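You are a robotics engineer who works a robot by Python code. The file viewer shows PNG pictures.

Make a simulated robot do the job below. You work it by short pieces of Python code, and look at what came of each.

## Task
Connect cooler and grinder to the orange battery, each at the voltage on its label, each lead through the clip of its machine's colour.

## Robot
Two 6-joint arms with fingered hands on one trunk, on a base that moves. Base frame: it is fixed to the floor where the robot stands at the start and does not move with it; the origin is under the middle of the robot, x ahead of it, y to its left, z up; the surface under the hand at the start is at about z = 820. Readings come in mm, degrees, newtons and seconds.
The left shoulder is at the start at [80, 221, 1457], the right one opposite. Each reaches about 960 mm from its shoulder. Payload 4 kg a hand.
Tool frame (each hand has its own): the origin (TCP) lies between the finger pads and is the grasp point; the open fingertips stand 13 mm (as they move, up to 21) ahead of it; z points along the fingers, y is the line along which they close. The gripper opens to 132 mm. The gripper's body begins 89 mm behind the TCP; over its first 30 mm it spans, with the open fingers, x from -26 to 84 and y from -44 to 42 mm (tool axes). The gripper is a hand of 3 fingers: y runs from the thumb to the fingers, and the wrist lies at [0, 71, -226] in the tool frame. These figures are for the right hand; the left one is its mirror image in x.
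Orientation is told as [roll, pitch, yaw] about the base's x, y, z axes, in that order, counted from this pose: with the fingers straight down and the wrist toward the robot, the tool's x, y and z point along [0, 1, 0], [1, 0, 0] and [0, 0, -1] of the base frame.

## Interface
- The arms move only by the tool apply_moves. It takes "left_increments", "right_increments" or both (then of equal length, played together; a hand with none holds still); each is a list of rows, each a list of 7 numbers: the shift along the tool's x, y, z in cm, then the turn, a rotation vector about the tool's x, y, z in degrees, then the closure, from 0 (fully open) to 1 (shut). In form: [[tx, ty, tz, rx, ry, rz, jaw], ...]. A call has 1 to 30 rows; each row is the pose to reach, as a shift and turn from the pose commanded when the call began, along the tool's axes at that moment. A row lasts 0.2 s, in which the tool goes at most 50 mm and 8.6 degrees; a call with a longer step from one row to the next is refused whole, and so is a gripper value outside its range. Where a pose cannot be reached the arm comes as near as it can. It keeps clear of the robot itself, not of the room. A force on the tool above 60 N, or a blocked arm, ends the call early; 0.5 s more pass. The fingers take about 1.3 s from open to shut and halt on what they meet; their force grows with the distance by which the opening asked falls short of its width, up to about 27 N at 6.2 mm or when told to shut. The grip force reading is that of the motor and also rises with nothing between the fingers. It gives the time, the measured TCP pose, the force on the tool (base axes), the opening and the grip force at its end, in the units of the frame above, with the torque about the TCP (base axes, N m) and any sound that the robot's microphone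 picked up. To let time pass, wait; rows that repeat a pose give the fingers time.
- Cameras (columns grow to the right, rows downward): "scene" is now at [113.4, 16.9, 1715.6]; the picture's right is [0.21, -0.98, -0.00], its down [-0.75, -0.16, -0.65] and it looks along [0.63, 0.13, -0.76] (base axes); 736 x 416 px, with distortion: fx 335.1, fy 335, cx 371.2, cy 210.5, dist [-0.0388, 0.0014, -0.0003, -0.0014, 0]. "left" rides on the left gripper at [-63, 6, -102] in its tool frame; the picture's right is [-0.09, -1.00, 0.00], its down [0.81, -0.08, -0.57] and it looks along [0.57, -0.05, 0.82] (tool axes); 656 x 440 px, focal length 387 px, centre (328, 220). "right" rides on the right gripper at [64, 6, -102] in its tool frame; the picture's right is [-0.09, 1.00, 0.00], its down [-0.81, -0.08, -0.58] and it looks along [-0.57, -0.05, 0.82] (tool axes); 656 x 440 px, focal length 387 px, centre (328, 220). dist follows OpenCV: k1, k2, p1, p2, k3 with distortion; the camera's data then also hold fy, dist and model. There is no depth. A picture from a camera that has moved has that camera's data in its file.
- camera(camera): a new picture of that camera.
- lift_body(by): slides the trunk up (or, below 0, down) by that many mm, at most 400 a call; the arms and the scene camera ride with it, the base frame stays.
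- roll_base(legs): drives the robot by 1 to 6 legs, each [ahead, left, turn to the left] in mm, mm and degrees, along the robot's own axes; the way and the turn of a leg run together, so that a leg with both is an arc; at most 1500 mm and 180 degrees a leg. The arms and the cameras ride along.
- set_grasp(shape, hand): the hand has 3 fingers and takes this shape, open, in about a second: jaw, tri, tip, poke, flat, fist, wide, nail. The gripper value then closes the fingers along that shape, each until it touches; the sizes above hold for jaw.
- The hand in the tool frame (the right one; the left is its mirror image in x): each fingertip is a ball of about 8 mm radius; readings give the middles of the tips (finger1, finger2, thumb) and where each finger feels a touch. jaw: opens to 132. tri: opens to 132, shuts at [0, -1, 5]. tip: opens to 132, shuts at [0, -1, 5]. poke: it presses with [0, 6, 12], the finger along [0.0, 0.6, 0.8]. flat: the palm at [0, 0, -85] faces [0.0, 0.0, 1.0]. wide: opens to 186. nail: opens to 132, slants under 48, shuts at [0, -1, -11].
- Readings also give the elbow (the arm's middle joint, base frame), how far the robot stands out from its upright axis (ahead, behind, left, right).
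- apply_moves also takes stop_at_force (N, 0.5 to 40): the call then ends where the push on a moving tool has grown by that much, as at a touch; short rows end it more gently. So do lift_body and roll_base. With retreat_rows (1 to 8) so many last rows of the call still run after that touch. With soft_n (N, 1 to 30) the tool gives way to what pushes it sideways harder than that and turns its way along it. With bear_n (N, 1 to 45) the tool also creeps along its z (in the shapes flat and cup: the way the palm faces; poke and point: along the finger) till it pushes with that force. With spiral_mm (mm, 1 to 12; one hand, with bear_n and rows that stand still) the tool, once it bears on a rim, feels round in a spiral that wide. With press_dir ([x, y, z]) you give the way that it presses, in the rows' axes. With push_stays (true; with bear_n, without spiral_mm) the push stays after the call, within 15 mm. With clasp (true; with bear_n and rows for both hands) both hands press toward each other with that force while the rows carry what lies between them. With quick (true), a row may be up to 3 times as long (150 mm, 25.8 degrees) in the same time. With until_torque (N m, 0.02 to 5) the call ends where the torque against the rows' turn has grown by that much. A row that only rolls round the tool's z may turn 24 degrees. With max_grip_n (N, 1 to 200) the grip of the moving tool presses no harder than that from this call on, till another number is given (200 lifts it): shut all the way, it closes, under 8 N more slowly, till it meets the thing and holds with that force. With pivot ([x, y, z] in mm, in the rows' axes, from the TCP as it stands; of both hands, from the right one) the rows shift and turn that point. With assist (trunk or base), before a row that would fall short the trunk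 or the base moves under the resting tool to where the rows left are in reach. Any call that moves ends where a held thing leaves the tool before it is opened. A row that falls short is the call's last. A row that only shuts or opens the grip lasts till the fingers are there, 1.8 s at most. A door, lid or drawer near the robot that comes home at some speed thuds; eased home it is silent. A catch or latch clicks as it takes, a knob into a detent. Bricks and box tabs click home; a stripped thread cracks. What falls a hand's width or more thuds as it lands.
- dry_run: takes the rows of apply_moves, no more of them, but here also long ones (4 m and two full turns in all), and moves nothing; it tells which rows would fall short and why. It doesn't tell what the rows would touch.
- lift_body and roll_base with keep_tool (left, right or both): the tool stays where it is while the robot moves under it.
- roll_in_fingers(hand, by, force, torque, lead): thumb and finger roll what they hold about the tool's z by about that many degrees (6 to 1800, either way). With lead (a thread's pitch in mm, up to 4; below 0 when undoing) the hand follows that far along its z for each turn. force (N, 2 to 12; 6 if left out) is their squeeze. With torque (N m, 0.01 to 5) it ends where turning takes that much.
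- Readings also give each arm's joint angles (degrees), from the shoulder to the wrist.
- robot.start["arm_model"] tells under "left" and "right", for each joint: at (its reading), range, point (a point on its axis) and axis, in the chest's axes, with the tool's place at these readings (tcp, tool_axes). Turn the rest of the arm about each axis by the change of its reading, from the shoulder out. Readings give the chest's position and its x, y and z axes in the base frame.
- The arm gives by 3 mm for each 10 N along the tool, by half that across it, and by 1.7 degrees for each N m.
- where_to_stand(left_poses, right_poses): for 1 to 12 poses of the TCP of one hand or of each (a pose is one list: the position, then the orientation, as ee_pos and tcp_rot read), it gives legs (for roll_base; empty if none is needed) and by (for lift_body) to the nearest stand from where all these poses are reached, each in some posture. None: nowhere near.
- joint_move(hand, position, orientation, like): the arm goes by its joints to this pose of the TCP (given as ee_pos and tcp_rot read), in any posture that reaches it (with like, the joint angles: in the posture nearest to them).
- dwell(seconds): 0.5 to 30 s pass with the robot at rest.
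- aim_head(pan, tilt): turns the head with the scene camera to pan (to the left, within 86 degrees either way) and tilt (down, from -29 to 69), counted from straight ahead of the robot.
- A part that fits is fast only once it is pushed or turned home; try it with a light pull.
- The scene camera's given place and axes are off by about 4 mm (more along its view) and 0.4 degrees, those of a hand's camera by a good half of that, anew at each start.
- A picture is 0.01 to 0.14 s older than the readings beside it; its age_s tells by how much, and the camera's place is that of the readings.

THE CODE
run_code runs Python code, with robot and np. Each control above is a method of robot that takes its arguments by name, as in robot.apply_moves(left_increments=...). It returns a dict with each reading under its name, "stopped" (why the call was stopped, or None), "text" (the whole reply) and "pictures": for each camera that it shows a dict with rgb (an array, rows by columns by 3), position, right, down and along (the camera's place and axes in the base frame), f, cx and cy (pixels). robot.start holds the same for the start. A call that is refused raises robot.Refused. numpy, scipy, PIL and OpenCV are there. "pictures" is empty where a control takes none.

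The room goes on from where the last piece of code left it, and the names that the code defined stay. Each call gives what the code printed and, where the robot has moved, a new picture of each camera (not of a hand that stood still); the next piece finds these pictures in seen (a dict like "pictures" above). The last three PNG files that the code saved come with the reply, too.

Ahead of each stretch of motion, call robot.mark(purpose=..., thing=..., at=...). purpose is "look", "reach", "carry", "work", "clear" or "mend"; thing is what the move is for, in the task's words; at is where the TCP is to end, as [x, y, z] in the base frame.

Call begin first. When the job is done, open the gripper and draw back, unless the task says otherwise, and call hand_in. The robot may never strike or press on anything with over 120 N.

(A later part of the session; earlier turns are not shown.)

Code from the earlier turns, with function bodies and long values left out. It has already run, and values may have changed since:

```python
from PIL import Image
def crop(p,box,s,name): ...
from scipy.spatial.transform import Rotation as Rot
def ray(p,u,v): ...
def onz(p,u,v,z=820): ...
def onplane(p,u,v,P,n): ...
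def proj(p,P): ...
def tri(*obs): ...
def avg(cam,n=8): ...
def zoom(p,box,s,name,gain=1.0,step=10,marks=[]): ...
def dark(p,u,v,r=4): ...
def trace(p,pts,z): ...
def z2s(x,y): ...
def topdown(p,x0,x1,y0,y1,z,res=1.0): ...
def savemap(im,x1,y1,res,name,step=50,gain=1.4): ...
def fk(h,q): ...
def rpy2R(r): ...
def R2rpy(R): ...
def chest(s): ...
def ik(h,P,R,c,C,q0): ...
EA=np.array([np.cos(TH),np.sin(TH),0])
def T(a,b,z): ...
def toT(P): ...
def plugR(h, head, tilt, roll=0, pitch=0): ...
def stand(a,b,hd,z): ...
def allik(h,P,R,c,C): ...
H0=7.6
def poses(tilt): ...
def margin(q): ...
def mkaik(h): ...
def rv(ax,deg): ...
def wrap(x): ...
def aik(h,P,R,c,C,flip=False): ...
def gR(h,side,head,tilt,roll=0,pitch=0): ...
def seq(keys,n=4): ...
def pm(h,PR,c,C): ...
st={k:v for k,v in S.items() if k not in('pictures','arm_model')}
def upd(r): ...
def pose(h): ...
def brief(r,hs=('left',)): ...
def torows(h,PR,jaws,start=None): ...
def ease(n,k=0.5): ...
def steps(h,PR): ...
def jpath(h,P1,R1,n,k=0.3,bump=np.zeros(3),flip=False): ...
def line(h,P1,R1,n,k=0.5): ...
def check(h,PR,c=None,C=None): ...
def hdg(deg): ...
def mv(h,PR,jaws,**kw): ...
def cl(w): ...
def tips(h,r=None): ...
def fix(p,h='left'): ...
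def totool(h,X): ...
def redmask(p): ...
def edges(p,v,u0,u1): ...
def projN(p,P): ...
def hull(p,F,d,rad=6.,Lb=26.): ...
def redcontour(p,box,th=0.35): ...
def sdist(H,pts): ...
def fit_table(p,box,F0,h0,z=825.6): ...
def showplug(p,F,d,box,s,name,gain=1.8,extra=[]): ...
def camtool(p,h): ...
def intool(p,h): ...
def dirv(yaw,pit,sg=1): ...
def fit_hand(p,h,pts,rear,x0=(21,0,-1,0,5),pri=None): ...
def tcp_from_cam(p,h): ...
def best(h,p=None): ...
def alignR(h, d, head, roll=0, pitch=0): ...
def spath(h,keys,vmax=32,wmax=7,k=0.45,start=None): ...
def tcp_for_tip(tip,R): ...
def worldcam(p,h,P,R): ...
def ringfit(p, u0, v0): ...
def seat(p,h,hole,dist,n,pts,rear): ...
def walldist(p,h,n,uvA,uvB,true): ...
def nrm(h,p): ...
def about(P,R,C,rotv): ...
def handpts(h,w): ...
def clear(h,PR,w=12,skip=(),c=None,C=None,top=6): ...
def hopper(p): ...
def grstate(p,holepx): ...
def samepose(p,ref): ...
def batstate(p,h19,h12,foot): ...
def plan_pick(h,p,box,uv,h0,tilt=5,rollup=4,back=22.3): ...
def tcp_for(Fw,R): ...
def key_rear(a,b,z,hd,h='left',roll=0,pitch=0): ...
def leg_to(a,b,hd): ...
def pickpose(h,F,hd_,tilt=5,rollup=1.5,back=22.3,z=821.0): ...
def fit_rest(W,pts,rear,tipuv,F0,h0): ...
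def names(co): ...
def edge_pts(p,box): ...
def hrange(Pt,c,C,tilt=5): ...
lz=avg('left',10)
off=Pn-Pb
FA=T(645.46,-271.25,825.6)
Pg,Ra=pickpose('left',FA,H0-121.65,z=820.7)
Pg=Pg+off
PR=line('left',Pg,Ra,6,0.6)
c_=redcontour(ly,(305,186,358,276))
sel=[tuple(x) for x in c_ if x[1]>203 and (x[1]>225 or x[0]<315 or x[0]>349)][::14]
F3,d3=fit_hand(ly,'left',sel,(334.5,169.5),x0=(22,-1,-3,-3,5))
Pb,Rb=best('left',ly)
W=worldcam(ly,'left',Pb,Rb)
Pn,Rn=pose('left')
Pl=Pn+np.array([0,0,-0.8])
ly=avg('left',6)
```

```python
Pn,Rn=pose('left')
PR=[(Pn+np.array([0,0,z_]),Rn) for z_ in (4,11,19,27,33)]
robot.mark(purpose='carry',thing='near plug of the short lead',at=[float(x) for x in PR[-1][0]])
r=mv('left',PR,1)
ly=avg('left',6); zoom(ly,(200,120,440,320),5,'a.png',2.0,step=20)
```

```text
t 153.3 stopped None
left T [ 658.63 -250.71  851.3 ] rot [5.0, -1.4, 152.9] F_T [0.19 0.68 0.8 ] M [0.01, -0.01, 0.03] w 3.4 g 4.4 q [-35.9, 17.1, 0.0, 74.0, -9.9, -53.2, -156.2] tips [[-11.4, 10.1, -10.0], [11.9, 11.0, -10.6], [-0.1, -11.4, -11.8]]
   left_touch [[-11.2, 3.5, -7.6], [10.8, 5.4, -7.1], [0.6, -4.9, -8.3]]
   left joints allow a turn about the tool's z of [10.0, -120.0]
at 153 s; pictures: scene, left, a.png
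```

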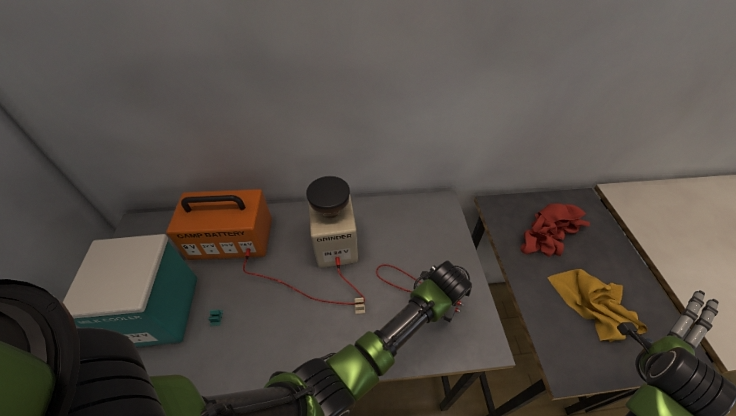

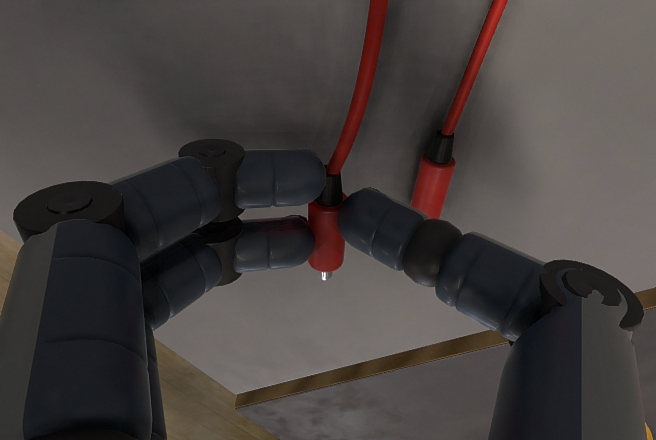

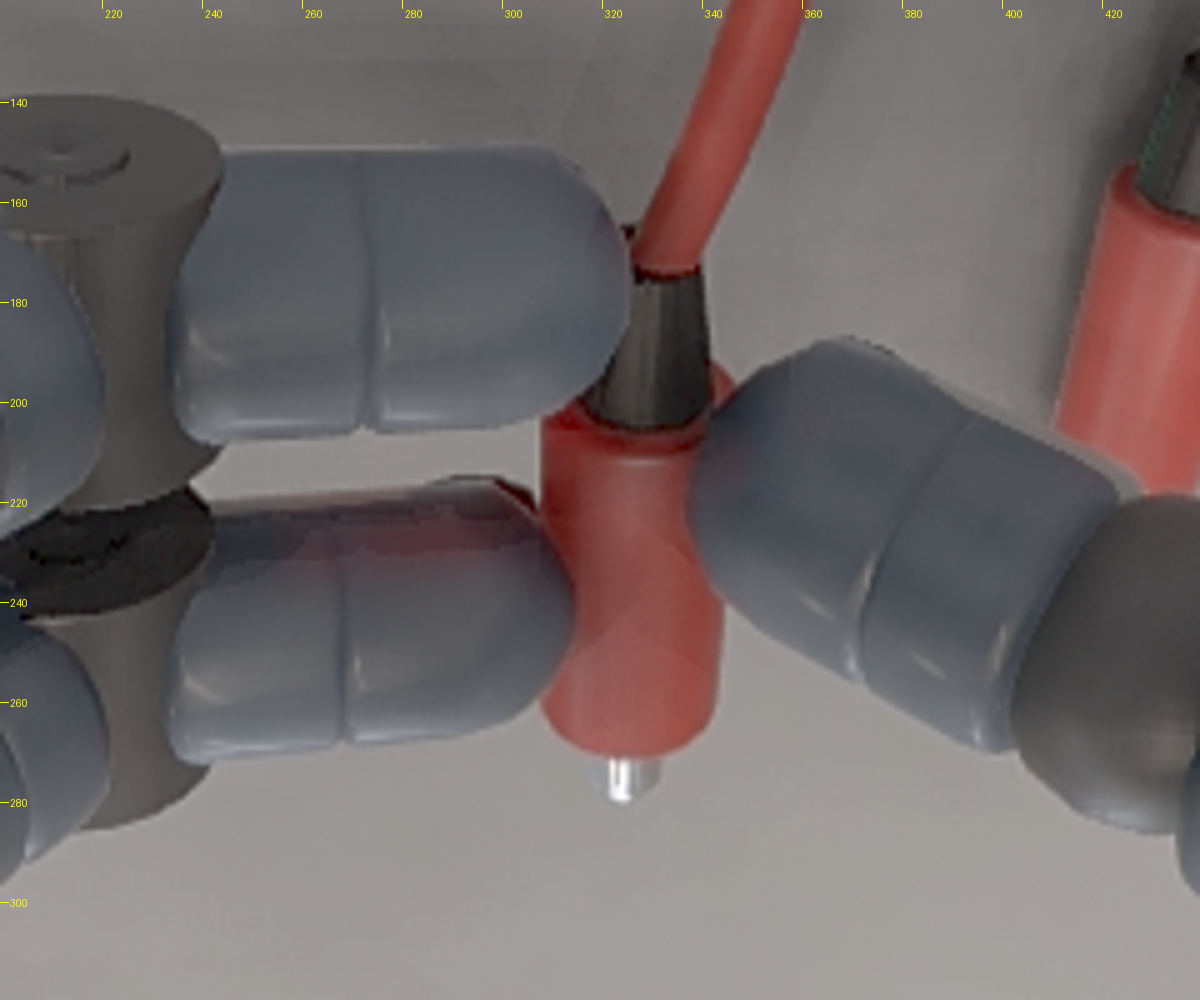

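```python
pts=[(307.8,208),(307.9,216),(307.6,260.5),(344.3,243),(344,252),(343.3,260),(311.5,266),(318,269.8),(325,271),(333,270),(339.5,266.3),(345.5,195.5)]
Fh,dh=fit_hand(ly,'left',pts,(330.3,169.3),x0=(22,-1,-3,-3,6))
sc=avg('scene',6)
o_,d_=ray(sc,112,228); 
for a_ in (1130,1200,1300): print(toT(onplane(sc,112,228,T(a_,0,0),EA)),toT(onplane(sc,20,127,T(a_,0,0),EA)))
def Rroll(hd_,tilt,roll): return Rot.from_rotvec(hdg(H0+hd_)*roll,degrees=True).as_matrix()@gR('left','rear',H0+hd_,tilt)
tests={'cool':(T(605,555,860),Rroll(1,8,0)),'cool17':(T(605,555,853),Rroll(-2,17.5,0)),'lay':(T(570,690,1050),Rroll(-30,6,0)),
 'pickB':(T(560,400,821),Rroll(-93,5,0)),'pickB-120':(T(560,400,821),Rroll(-120,5,0)),'teal':(T(700,353,821),Rroll(-93,5,0)),'teal-115':(T(700,353,821),Rroll(-115,5,0)),
 'pull':(T(760,220,850),Rroll(-60,5,0)),'bat':(T(870,427,858),Rroll(-4,9,15)),'bat17':(T(864,427,853),Rroll(-4,17.5,15))}
print(list(tests))
for sa,sb,sh,sz in [(185,260,-10,1456),(185,330,-10,1456),(185,400,-10,1456),(150,400,-10,1456),(185,350,0,1456),(185,400,-20,1456),(185,330,-10,1500),(185,400,-10,1420)]:
    c2,C2=stand(sa,sb,sh,sz)
    print((sa,sb,sh,sz),[round(aik('left',P_,R_,c2,C2)[1]) for P_,R_ in tests.values()])
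c2,C2=stand(185,350,-10,1456)
for k_,v_ in tests.items(): print(k_,aik('left',*v_,c2,C2)[0],end=' '); clear('left',[v_],w=22,c=c2,C=C2,top=3)
```

```text
fit [22.75, -1.03, -2.1, -2.93, 6.58] res [-0.1  0.  -0.4  0.2 -0.3 -0.4  0.   0.1  0.2  0.1 -0.   0.4 -0.3  0.
  0.2  0.3]
[1130.    892.45  731.96] [1130.    886.71 1189.84]
[1200.    967.33  650.15] [1200.    961.11 1146.13]
[1300.   1074.3   533.28] [1300.  1067.4 1083.7]
['cool', 'cool17', 'lay', 'pickB', 'pickB-120', 'teal', 'teal-115', 'pull', 'bat', 'bat17']
(185, 260, -10, 1456) [31, 30, 6, 0, 31, 6, 12, 42, 25, 30]
(185, 330, -10, 1456) [22, 30, 1, 29, 6, 21, -2, 39, 21, 24]
(185, 400, -10, 1456) [11, 21, -2, 36, 2, 32, 0, 39, 15, 21]
(150, 400, -10, 1456) [12, 22, 2, 39, -5, 29, -4, 34, -1, 13]
(185, 350, 0, 1456) [16, 26, 3, 33, -4, 25, -8, 43, 6, 20]
(185, 400, -20, 1456) [15, 25, -5, 32, 0, 31, -2, 36, 16, 19]
(185, 330, -10, 1500) [27, 38, 7, 32, 8, 23, -1, 46, 14, 27]
(185, 400, -10, 1420) [7, 16, -7, 30, 2, 30, 0, 34, 14, 17]
cool [  5.07 -20.46   0.   115.21 -40.84 -96.45 -77.8 ] clearance [((6.1, 'fd', 0), 'cool'), ((41.2, 'fd', 0), 'table'), ((131.1, 'fm', 0), 'clipT')]
cool17 [  3.48 -26.52   0.   116.73 -42.77 -85.14 -69.74] clearance [((9.5, 'fd', 0), 'cool'), ((31.9, 'fd', 0), 'table'), ((132.6, 'fd', 0), 'clipT')]
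lay [  46.83  -18.12    0.    147.02  -15.19  -91.1  -152.64] clearance [((58.0, 'fd', 0), 'cool'), ((231.7, 'fd', 0), 'table'), ((351.3, 'fd', 0), 'clipT')]
pickB [ -18.09  -28.14    0.    113.93  -21.88  -51.03 -136.96] clearance [((2.9, 'fd', 0), 'table'), ((45.0, 'flange', 0), 'cool'), ((58.0, 'tm', 0), 'clipT')]
pickB-120 [ -8.12 -28.02   0.   113.86   9.13 -46.61 173.66] clearance [((2.9, 'fd', 0), 'table'), ((15.5, 'cam', 0), 'cool'), ((63.9, 'tm', 0), 'clipT')]
teal [ -10.75   -6.31    0.     96.77  -15.52  -53.1  -147.68] clearance [((2.9, 'fd', 0), 'table'), ((3.4, 'fd', 0), 'clipT'), ((8.5, 'cam', 0), 'cool')]
teal-115 [ -6.06  -6.05   0.    96.51   6.11 -50.81 178.35] clearance [((-4.6, 'fd', 0), 'clipT'), ((2.9, 'fd', 0), 'table'), ((7.1, 'wrist', 0), 'cool')]
pull [ -25.6    17.28    0.     72.9   -37.81  -75.84 -100.21] clearance [((31.9, 'fd', 0), 'table'), ((72.6, 'tm', 0), 'bat'), ((103.5, 'forearm', 0), 'cool')]
bat [ -7.71  29.03   0.    51.4  -53.82 -95.22 -64.38] clearance [((5.4, 'fd', 0), 'bat'), ((14.2, 'tp', 0), 'cool'), ((33.8, 'fd', 0), 'table')]
bat17 [ -9.12  22.     0.    60.45 -56.71 -91.76 -59.97] clearance [((-1.4, 'tp', 0), 'cool'), ((13.4, 'fd', 0), 'bat'), ((26.7, 'fd', 0), 'table')]
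at 153 s; pictures: none, as the robot has not moved
```

```python
tests['lay']=(T(572,755,1000),Rroll(15,5,0)); tests['teal-115']=(T(700,353,821),Rroll(-103,5,0)); tests['pickB']=(T(565,320,821),Rroll(-90,5,0)); tests['pickB-120']=(T(565,320,821),Rroll(-103,5,0))
tests['bat']=(T(870,427,858),Rroll(-4,9,22)); tests['bat17']=(T(864,427,853),Rroll(-4,17.5,22))
print(list(tests))
for sa,sb,sh,sz in [(185,340,-10,1456),(170,340,-10,1456),(185,370,-10,1456),(185,340,-15,1456),(185,370,-20,1456),(185,340,-10,1500)]:
    c2,C2=stand(sa,sb,sh,sz)
    print((sa,sb,sh,sz),[round(aik('left',P_,R_,c2,C2)[1]) for P_,R_ in tests.values()])
Pn,Rn=pose('left')
ks=[(T(635,-235,930),gR('left','rear',H0-112,5)),(T(590,-140,1050),gR('left','rear',H0-75,6)),(T(572,30,1070),gR('left','rear',H0-35,8)),(T(570,170,1050),gR('left','rear',H0-8,10))]
path=spath('left',ks,vmax=32,wmax=7); print(len(path)); check('left',path); clear('left',path,w=8)
print(robot.dry_run(left_increments=torows('left',path,1))['text'][:400])
```

```text
['cool', 'cool17', 'lay', 'pickB', 'pickB-120', 'teal', 'teal-115', 'pull', 'bat', 'bat17']
(185, 340, -10, 1456) [20, 30, 15, 38, 34, 23, 7, 39, 19, 22]
(170, 340, -10, 1456) [20, 32, 14, 39, 31, 21, 6, 41, 12, 23]
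(185, 370, -10, 1456) [16, 26, 12, 41, 38, 28, 13, 39, 11, 20]
(185, 340, -15, 1456) [22, 28, 15, 36, 35, 21, 6, 38, 18, 21]
(185, 370, -20, 1456) [20, 27, 12, 36, 36, 26, 11, 37, 15, 19]
(185, 340, -10, 1500) [26, 37, 21, 47, 37, 25, 8, 46, 1, 14]
23
steps [30.13  7.19] margins [18, 21, 25, 28, 32, 36, 29, 23, 16, 10, 6, 2, -2, -5, -7, -9, -10, -10, -10, -9, -9, -7, -6] qend [  -7.1   -16.09    0.    145.19  -49.91 -121.43  -99.9 ]
clearance [((48.8, 'fd', 0), 'table'), ((182.7, 'cam', 0), 'clipC'), ((201.3, 'cam', 0), 'gr'), ((233.1, 'cam', 0), 'hop'), ((235.6, 'tm', 22), 'cool'), ((304.0, 'tm', 22), 'clipT')]
left hand would fall short: row 13, 14, 15, 16, 17, 18, 19, 20, 21, 22, 23 (row 13: joint 5 at its end (1 is at the shoulder); short by 14.0 mm and 4.0 degrees; the last pose is in reach with the trunk moved by 50.0 mm; with assist the robot looks for a place from which the rows are in reach)
left fingertips at the last pose, as now bent (base frame): [[529.0, 235.0, 1058.0], [553.0, 234.0, 1062.0
at 153 s; pictures: scene
```

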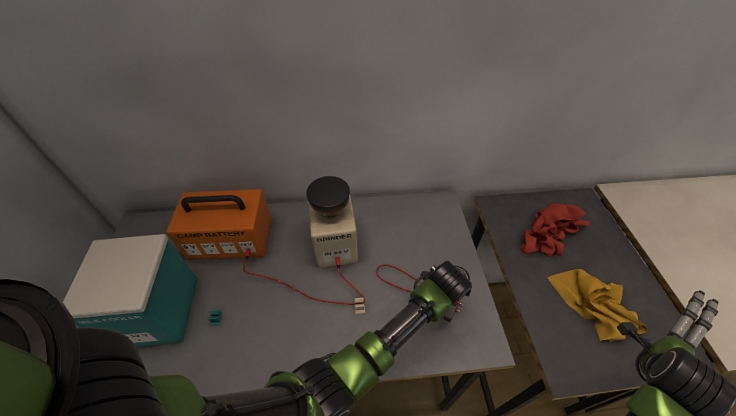

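```python
ks=[(T(637,-236,925),gR('left','rear',H0-113,5)),(T(600,-185,1005),gR('left','rear',H0-92,6)),(T(572,-125,1035),gR('left','rear',H0-70,9))]
path=spath('left',ks,vmax=26,wmax=6,k=0.6); print(len(path)); check('left',path)
d_=robot.dry_run(left_increments=torows('left',path,1))['text']; print(d_[:200])
assert d_.startswith('every row')
robot.mark(purpose='carry',thing='short lead to the cooler',at=[float(x) for x in T(590,555,865)])
r=mv('left',path,1)
ly=avg('left',4); zoom(ly,(200,120,440,320),5,'a.png',2.0,step=20)
print(leg_to(185,345,-10))
```

```text
14
steps [27.65  5.63] margins [17, 20, 23, 26, 30, 33, 33, 27, 22, 18, 15, 12, 10, 9] qend [ -43.42    3.55    0.    122.91  -39.69 -105.95 -114.15]
every row is in reach
left fingertips at the last pose, as now bent (base frame): [[568.0, -40.0, 1044.0], [578.0, -62.0, 1047.0], [592.0, -41.0, 1047.0]]
t 156.6 stopped None
left T [ 570.79 -124.18 1038.2 ] rot [8.9, -0.2, -152.5] F_T [ 0.17 -0.22  0.4 ] M [0.01, 0.0, 0.0] w 2.8 g 9.9 q [-43.9, 3.3, 0.0, 124.1, -39.9, -106.8, -114.5] tips [[-11.4, 10.1, -10.0], [11.9, 11.0, -10.6], [-0.4, -9.3, -13.7]]
   left_touch [[-8.0, 5.0, -3.8], [9.9, 5.8, -5.8], [1.1, -4.3, -7.8]]
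   left joints allow a turn about the tool's z of [60.0, -10.0]
[-95.45744367250344, 318.26221792429527, 0.09999999999999964]
at 157 s; pictures: scene, left, a.png
```

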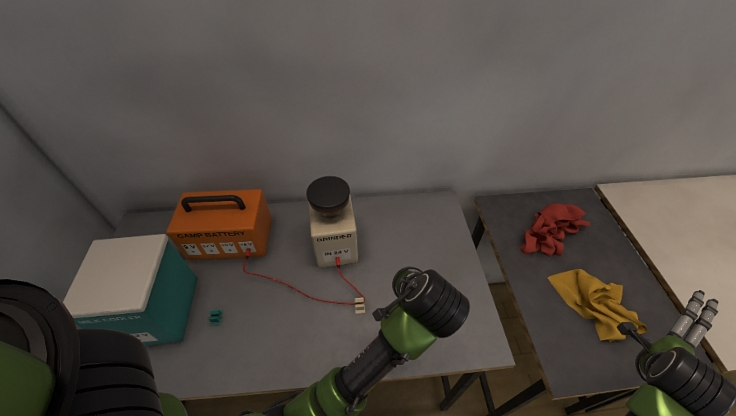

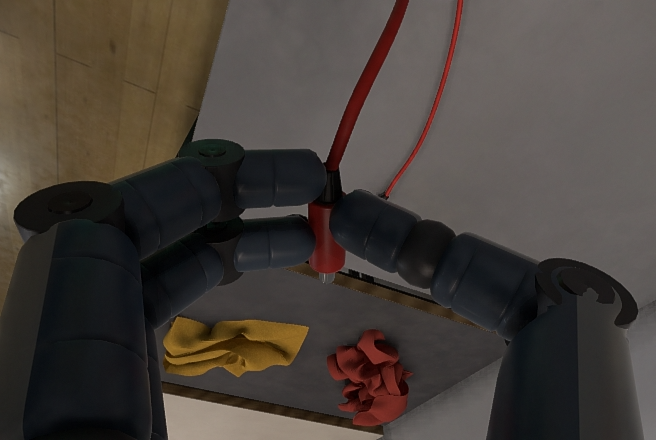

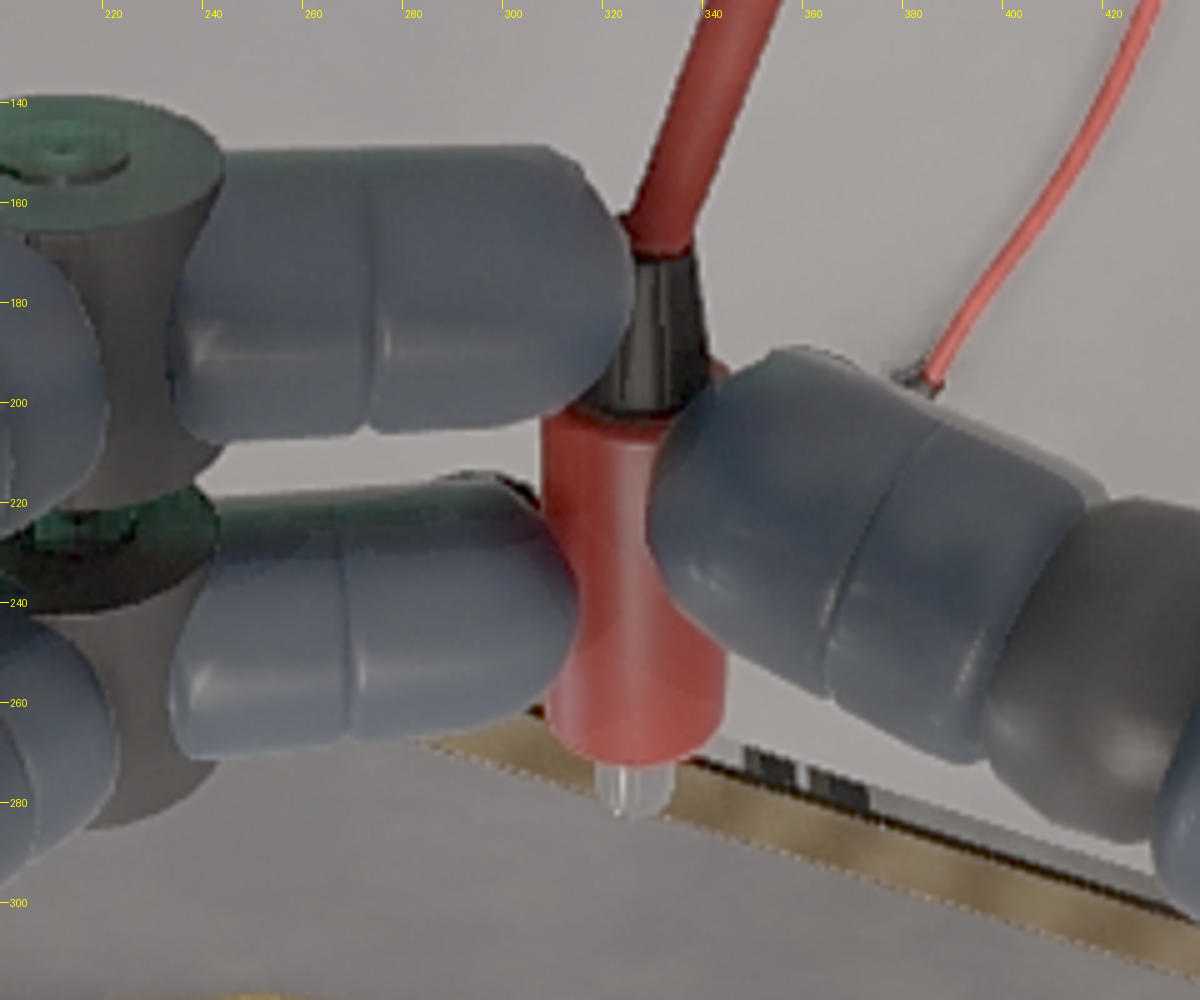

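```python
leg=leg_to(183,348,-10); print(leg)
r=upd(robot.roll_base(legs=[leg])); brief(r); print(st['robot x, y, heading'],toT(chest(st)[0]))
ly=avg('left',4); zoom(ly,(200,120,440,320),5,'a.png',2.0,step=20)
sc=avg('scene',6); Image.fromarray(sc['rgb']).resize((1472,832),Image.BICUBIC).save('b.png')
```

```text
[-98.27290132111061, 320.5145940538303, 0.09999999999999964]
t 159.3 stopped None
left T [ 572.07  218.86 1038.1 ] rot [8.9, -0.3, -152.2] F_T [-0.09  0.11  0.2 ] M [-0.01, 0.03, -0.01] w 2.7 g 10.0 q [-44.0, 3.3, 0.0, 124.1, -39.9, -106.8, -114.5] tips [[-11.4, 10.1, -10.0], [11.9, 11.0, -10.6], [-0.4, -9.3, -13.7]]
   left_touch [[-6.5, 3.6, -4.3], [7.9, 4.3, -3.5], [0.8, -5.4, -7.3]]
[134.3, 371.0, -9.3] [ 183.09  350.67 1456.9 ]
at 159 s; pictures: scene, right, left, a.png, b.png
```

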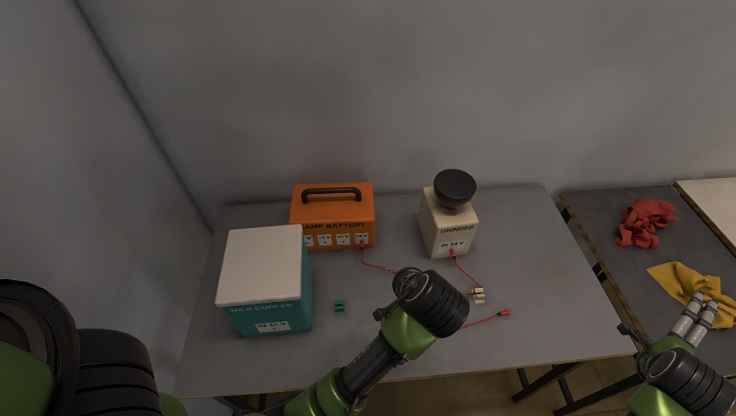

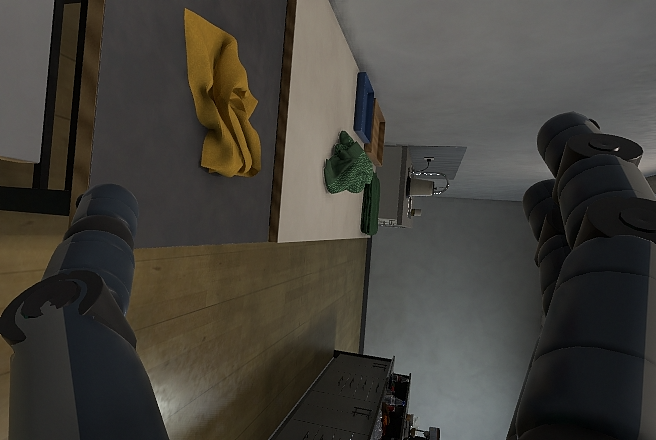

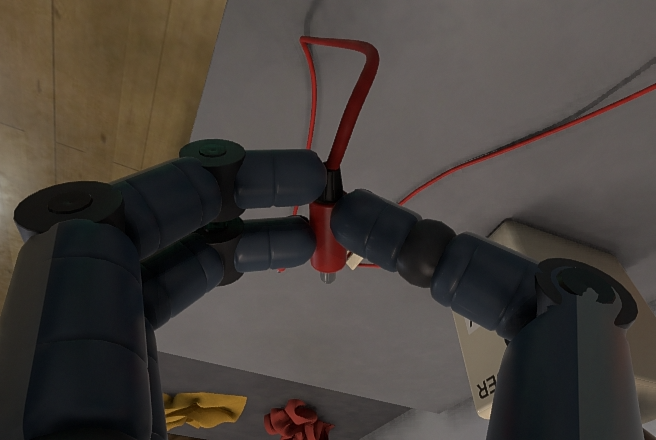

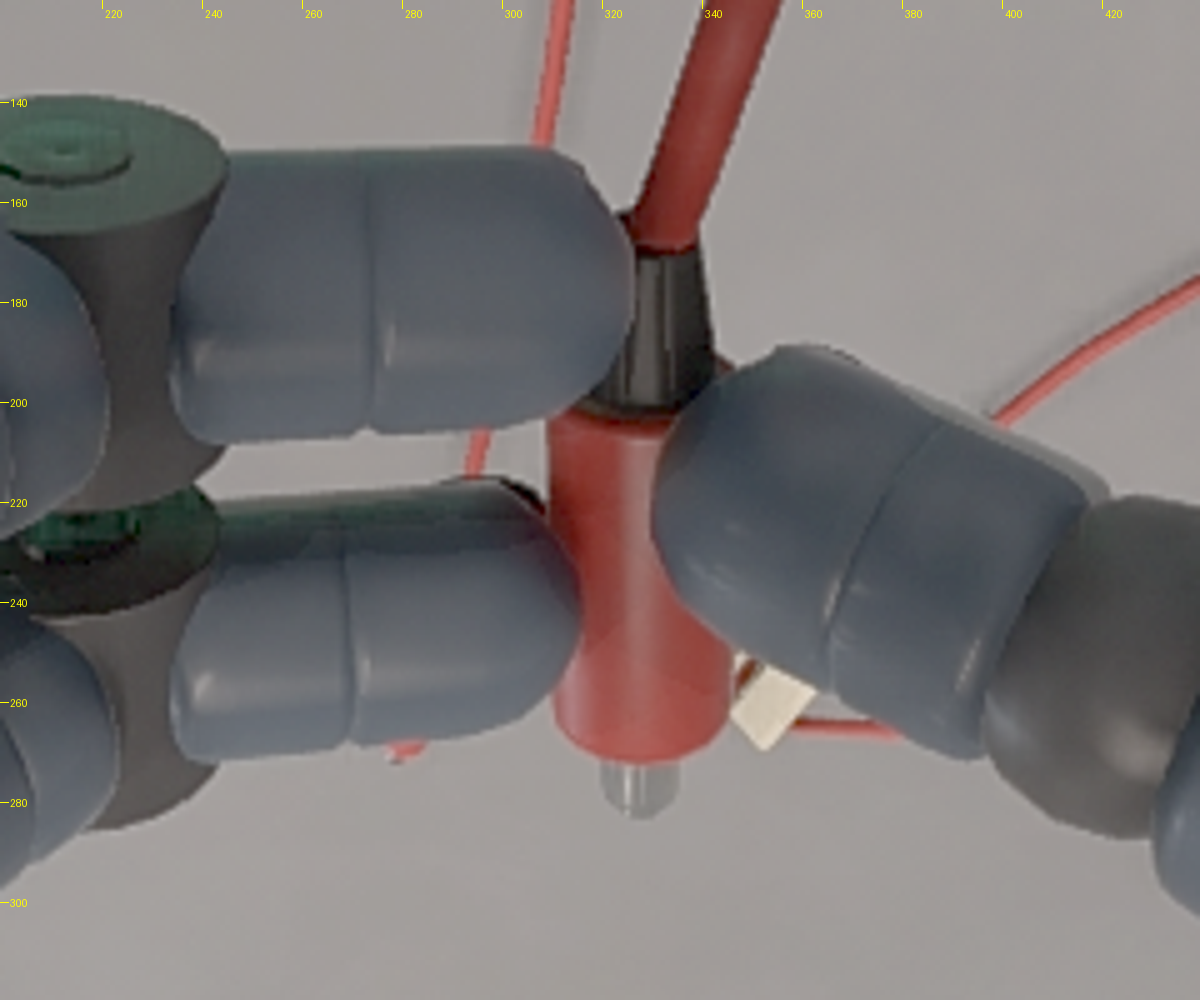

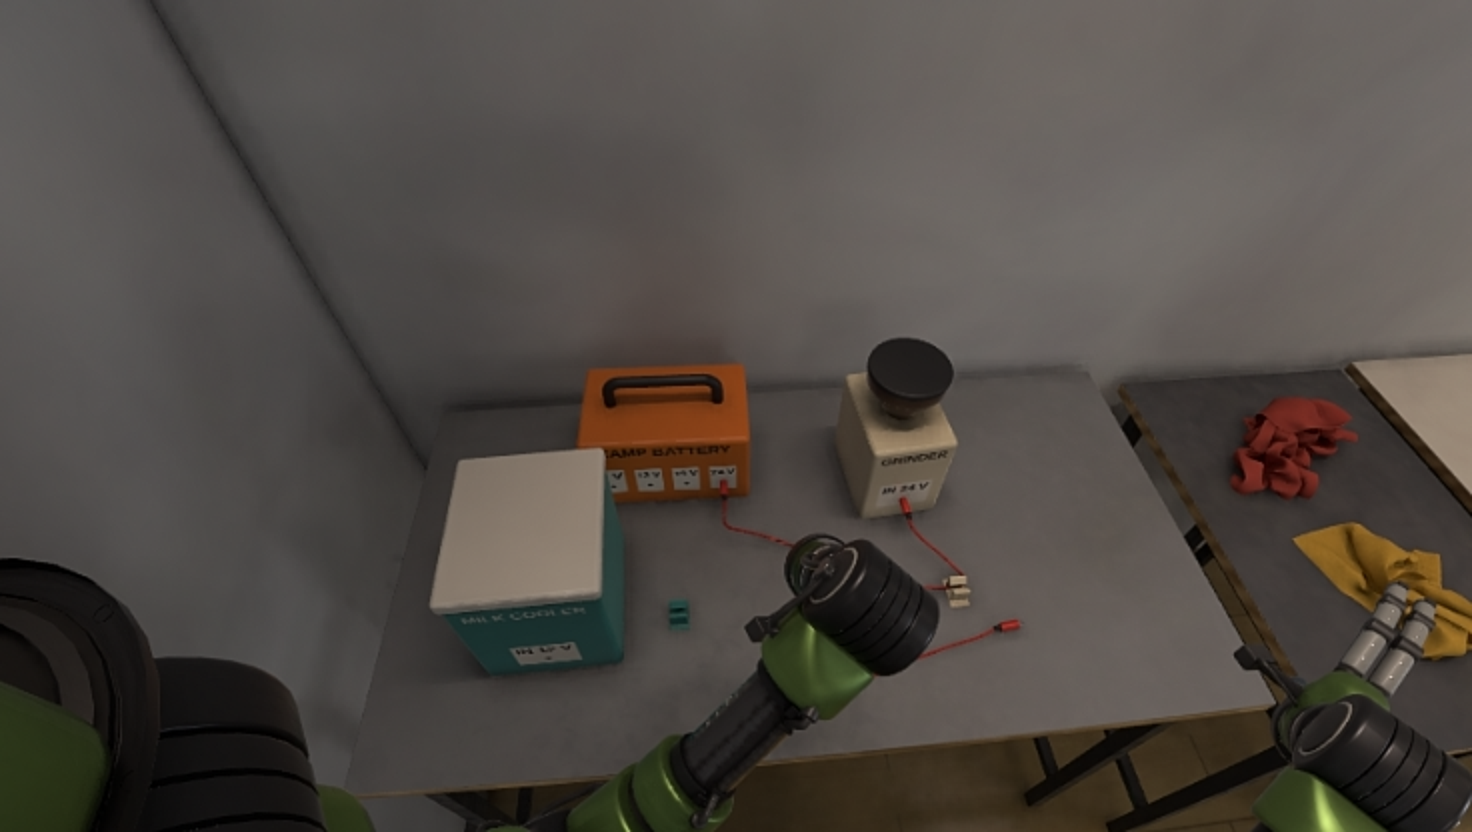

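```python
sc=avg('scene',12)
zoom(sc,(235,295,365,345),9,'b.png',gain=1.4,step=5)
print('B',toT(onz(sc,509.5,312,825.6)),toT(onz(sc,498,314.5,825.6)),'cord',toT(onz(sc,462,328,822)))
print('socket',toT(onz(sc,274,328.6,868.5)),proj(sc,T(634,555,868.5)))
ly=avg('left',10)
c_=redcontour(ly,(303,200,352,276))
sel=[tuple(x) for x in c_ if (x[1]>257) or (x[0]<311 and 205<x[1]<222)][::12]
Fh,dh=fit_hand(ly,'left',sel,(330,165),x0=(22,-1,-2,-4,2))
showplug(intool(ly,'left'),Fh,dh,(290,150,370,295),6.5,'a.png')
```

```text
B [637.51 -85.86 825.6 ] [633.68 -51.09 825.6 ] cord [607.54  57.99 822.  ]
socket [633.23 553.52 868.5 ] [273.45 328.36]
fit [22.21, -1.87, -3.91, -4.43, 1.94] res [ 0.  -0.   0.2  0.1  0.3 -0.5 -3.   0.2  0.3 -0.1 -0.  -0.2 -0.1  0.1
  0.1 -0.  -0.2 -0.3  0.2  0.1  0.4  0.2  0.  -1.3 -0.2  0.1 -0.  -0.6]
at 159 s; pictures: b.png, a.png
```

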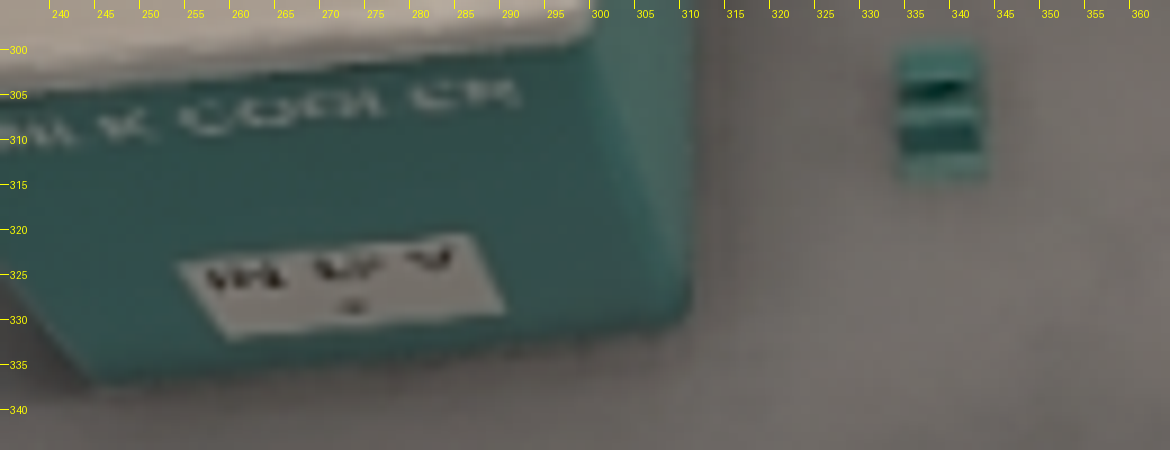

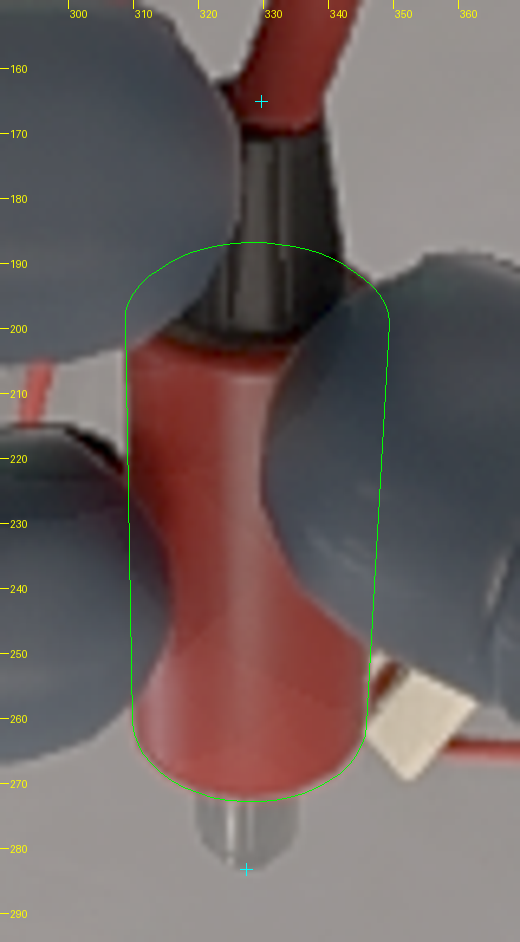

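```python
for (A_,B_,z_) in [((259.7,332.2),(290.7,329.4),853),((254.3,323.7),(286.7,320.6),905),((220,305.5),(299,298.3),1030)]:
    p1,p2=toT(onz(sc,*A_,z_)),toT(onz(sc,*B_,z_)); print(p1,p2,np.linalg.norm(p1-p2),np.degrees(np.arctan2(p2[0]-p1[0],p1[1]-p2[1])))
HC=1.5; nc=T(np.cos(np.radians(HC)),np.sin(np.radians(HC)),0); Sc=T(634,555.5,868.5)
Rin=alignR('left',dh,H0+HC,0,5); Pt=Sc-nc*(10.5+11)-Rin@Fh-np.array([0,0,0.9]); print(toT(Pt),R2rpy(Rin))
g_=lambda hd_,t_: gR('left','rear',H0+hd_,t_)
ks=[(T(588,340,985),g_(-42,14)),(T(584,480,950),g_(-8,19)),(T(588,630,948),g_(6,17)),(T(590,735,955),g_(14,11))]
out=spath('left',ks,vmax=34,wmax=6,k=0.45); 
back=spath('left',[(T(588,640,900),g_(6,10)),(T(586,572,869),alignR('left',dh,H0+HC,0,5)),(Pt,Rin)],vmax=26,wmax=6,k=0.6,start=ks[-1])
print(len(out),len(back)); check('left',out+back); clear('left',out,w=4); clear('left',back,w=4)
```

```text
[632.93 593.82 853.  ] [633.72 513.8  853.  ] 80.0255485572256 0.5686651623738724
[634.97 594.12 905.  ] [636.33 514.29 905.  ] 79.8448835110159 0.9789480733961964
[ 629.08  634.35 1030.  ] [ 631.81  462.98 1030.  ] 171.3871474097091 0.9095740432229785
[590.87 554.22 861.02] [  6.92   0.54 -85.3 ]
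22 11
steps [32.97  6.32] margins [9, 9, 9, 10, 10, 10, 10, 10, 10, 9, 9, 10, 11, 14, 14, 14, 15, 16, 17, 18, 19, 20, 21, 21, 22, 22, 23, 25, 24, 23, 22, 21, 20] qend [  4.03 -20.78   0.   115.51 -41.2  -95.1  -81.03]
clearance [((19.5, 'tm', 8), 'cool'), ((126.8, 'fd', 15), 'table'), ((152.3, 'fd', 10), 'clipT'), ((266.8, 'tm', 0), 'gr'), ((271.4, 'tm', 5), 'bat'), ((283.4, 'tm', 0), 'hop')]
clearance [((19.5, 'fm', 3), 'cool'), ((42.4, 'fd', 10), 'table'), ((145.7, 'fm', 10), 'clipT'), ((283.9, 'fd', 10), 'bat'), ((355.2, 'wrist', 10), 'handle'), ((421.7, 'wrist', 10), 'gr')]
at 159 s; pictures: none, as the robot has not moved
```

```python
d_=robot.dry_run(left_increments=torows('left',out,1))['text']; print(d_[:200]); assert d_.startswith('every row')
r=mv('left',out,1)
sc=avg('scene',8); zoom(sc,(170,230,420,400),5,'b.png',gain=1.4,step=10)
```

```text
left hand would fall short: row 17, 18, 19, 20, 21, 22 (row 17: the arm would meet the robot's body; short by 22.0 mm and 2.0 degrees; another posture of the arm reaches the last pose; with assist the
Traceback (most recent call last):
  File "code118", line 1, in <module>
    d_=robot.dry_run(left_increments=torows('left',out,1))['text']; print(d_[:200]); assert d_.startswith('every row')
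                                                                                            ~~~~~~~~~~~~~^^^^^^^^^^^^^
AssertionError
at 159 s; pictures: scene
```

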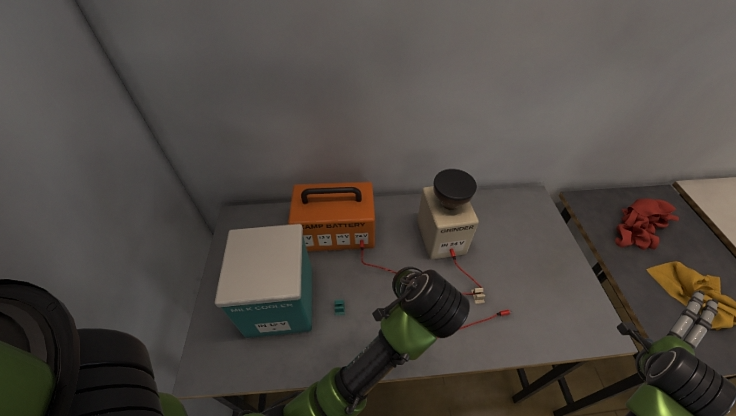

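```python
c,C=chest(st)
print([ (i+1,np.round(aik('left',*p_,c,C)[0][[0,1,3]]).tolist()) for i,p_ in enumerate(out)][13:])
def dry(PRs,h='left'):
    t_=robot.dry_run(**{h+'_increments':torows(h,PRs,1)})['text']; return t_.split('\n')[0][:170]
mid=[(T(588,340,985),g_(-42,14)),(T(584,480,950),g_(-8,16))]
for nm,ps in {'in7':(T(605,555,860),g_(1,7)),'in17':(T(606,555,853),g_(-2,17.5)),'pickB':(T(560,350,821),g_(-90,5)),
   'l1':(T(592,735,955),g_(14,5)),'l2':(T(610,735,955),g_(14,0)),'l3':(T(625,745,955),g_(20,3)),'l4':(T(592,650,950),g_(10,5)),'l5':(T(592,690,920),g_(14,5)),'l6':(T(592,690,1000),g_(14,5))}.items():
    print(nm,np.round(aik('left',*ps,c,C)[0][[0,1,3,5]]),dry(mid+[ps]))
```

```text
[(14, [-6.0, -27.0, 132.0]), (15, [3.0, -28.0, 133.0]), (16, [11.0, -27.0, 133.0]), (17, [19.0, -26.0, 132.0]), (18, [26.0, -24.0, 131.0]), (19, [31.0, -22.0, 130.0]), (20, [36.0, -19.0, 129.0]), (21, [40.0, -17.0, 128.0]), (22, [42.0, -15.0, 127.0])]
in7 [  5. -18. 113. -97.] every row is in reach
in17 [  4. -24. 115. -85.] every row is in reach
pickB [-28. -21. 109. -58.] every row is in reach
l1 [ 41. -11. 124. -97.] every row is in reach
l2 [  40.   -5.  118. -102.] every row is in reach
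l3 [  40.   -3.  116. -103.] every row is in reach
l4 [  25.  -16.  127. -104.] every row is in reach
l5 [ 33. -15. 121. -97.] every row is in reach
l6 [  33.  -11.  131. -108.] every row is in reach
at 159 s; pictures: scene
```

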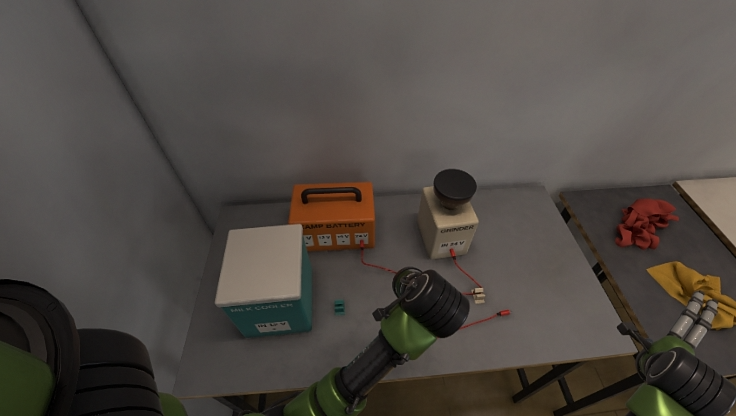

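```python
ks=[(T(588,340,985),g_(-42,14)),(T(586,480,948),g_(-8,15)),(T(590,625,940),g_(6,6)),(T(597,735,950),g_(10,4))]
out=spath('left',ks,vmax=34,wmax=6,k=0.45); check('left',out); clear('left',out,w=4)
back=spath('left',[(T(590,640,900),g_(5,6)),(T(587,572,869),alignR('left',dh,H0+HC,0,5)),(Pt,Rin)],vmax=26,wmax=6,k=0.6,start=ks[-1]); clear('left',back,w=4)
d_=dry(out); print(d_, dry(out[1::2]+back)); assert d_.startswith('every row')
r=mv('left',out,1)
sc=avg('scene',8); zoom(sc,(170,230,420,400),5,'b.png',gain=1.4,step=10)
```

```text
steps [33.01  6.23] margins [9, 9, 9, 10, 10, 10, 10, 10, 10, 9, 8, 8, 8, 9, 10, 11, 13, 15, 17, 18, 19, 20] qend [  41.32  -10.5     0.    122.44  -37.91  -95.32 -112.12]
clearance [((12.5, 'fm', 18), 'cool'), ((121.7, 'fd', 16), 'table'), ((150.8, 'fd', 10), 'clipT'), ((266.8, 'tm', 0), 'gr'), ((271.4, 'tm', 5), 'bat'), ((283.3, 'tm', 0), 'hop')]
clearance [((13.5, 'fm', 3), 'cool'), ((42.4, 'fd', 10), 'table'), ((145.7, 'fm', 10), 'clipT'), ((283.9, 'fd', 10), 'bat'), ((355.2, 'wrist', 10), 'handle'), ((421.7, 'wrist', 10), 'gr')]
every row is in reach every row is in reach
t 160.6 stopped stopped in row 5 (left hand): the held thing left the tool; the commanded pose is now the measured one
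left T [ 578.66  253.09 1020.2 ] rot [10.6, 0.0, -143.5] F_T [-0.03 -0.2   0.  ] M [-0.01, -0.02, 0.03] w 0.0 g 9.9 q [-41.3, -2.1, 0.0, 126.4, -41.4, -106.3, -107.5] tips [[-12.0, 3.6, -12.8], [11.7, 3.8, -12.9], [0.3, -4.9, -13.5]]
   left joints allow a turn about the tool's z of [70.0, -10.0]
   heard thud
   stopped in row 5 (left hand) the held thing left the tool; the commanded pose is now the measured one
at 161 s; pictures: scene, left, b.png
```

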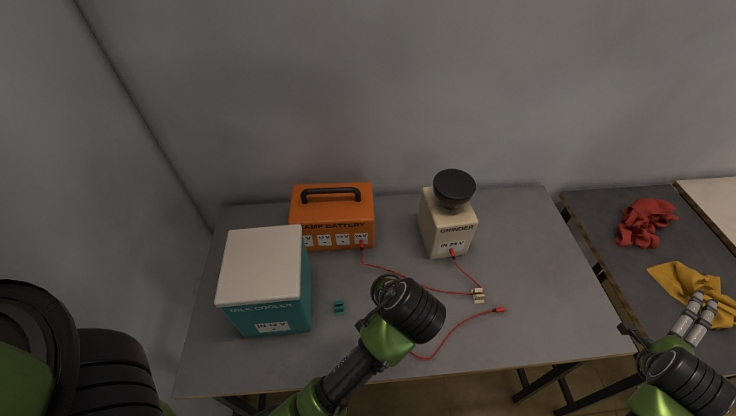

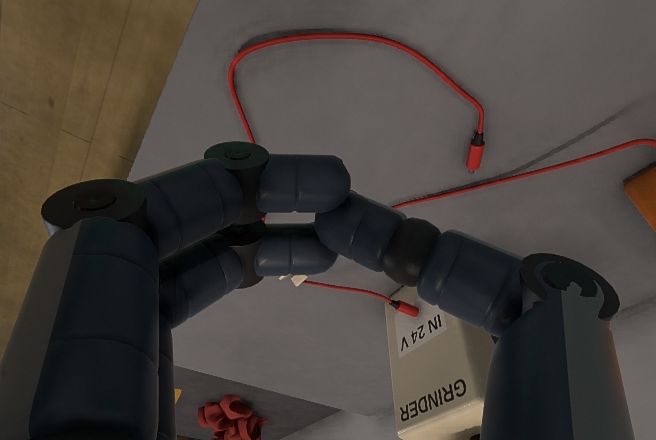

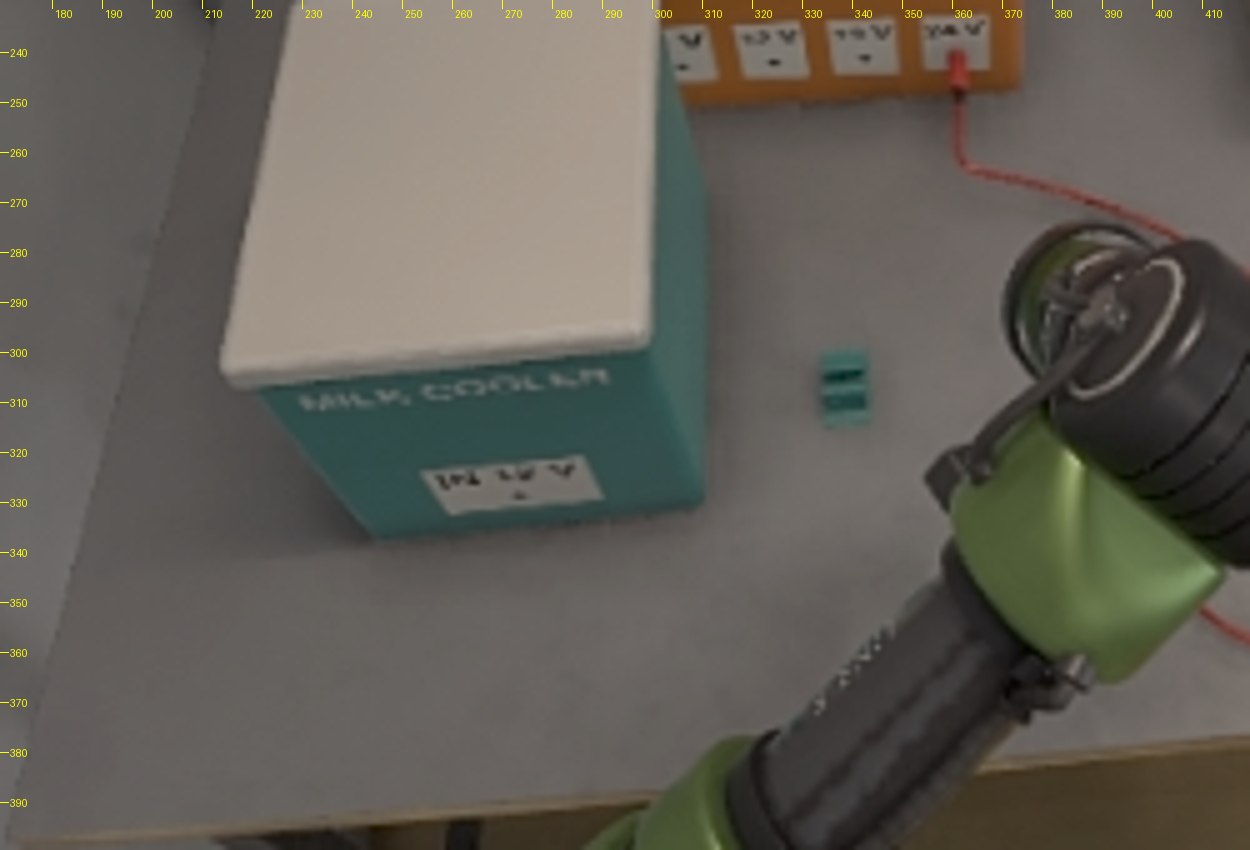

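```python
ly=avg('left',10); Pb,Rb=best('left',ly); W=worldcam(ly,'left',Pb,Rb)
zoom(ly,(420,90,540,210),8,'a.png',1.6,step=10)
for nm,uv,z_ in [('front',(473,168),825.6),('rear',(481,133),826),('c1',(483,110),822),('c2',(440,72),822),('c3',(380,39),822),('c4',(300,36),822),('c5',(236,60),822),('c6',(240,115),822),('long1',(400,206),822),('long2',(470,187),824),('long3',(530,170),830)]:
    print(nm,toT(onz(W,*uv,z_)))
sc=avg('scene',8); print('B',toT(onz(sc,504,309.5,825.6)),toT(onz(sc,493,310.5,825.6)),[toT(onz(sc,*uv,822)).round().tolist() for uv in [(465,320),(445,338),(430,358),(414,354)]])
```

```text
front [762.2  211.02 825.6 ]
rear [738.4  240.18 826.  ]
c1 [725.34 254.57 822.  ]
c2 [673.21 257.49 822.  ]
c3 [620.16 250.55 822.  ]
c4 [571.7  219.86 822.  ]
c5 [541.01 177.86 822.  ]
c6 [563.12 137.02 822.  ]
long1 [742.39 134.39 822.  ]
long2 [779.06 193.18 824.  ]
long3 [802.34 240.34 830.  ]
B [646.09 -73.87 825.6 ] [646.38 -41.89 825.6 ] [[629.0, 43.0, 822.0], [585.0, 109.0, 822.0], [539.0, 159.0, 822.0], [552.0, 198.0, 822.0]]
at 161 s; pictures: a.png
```

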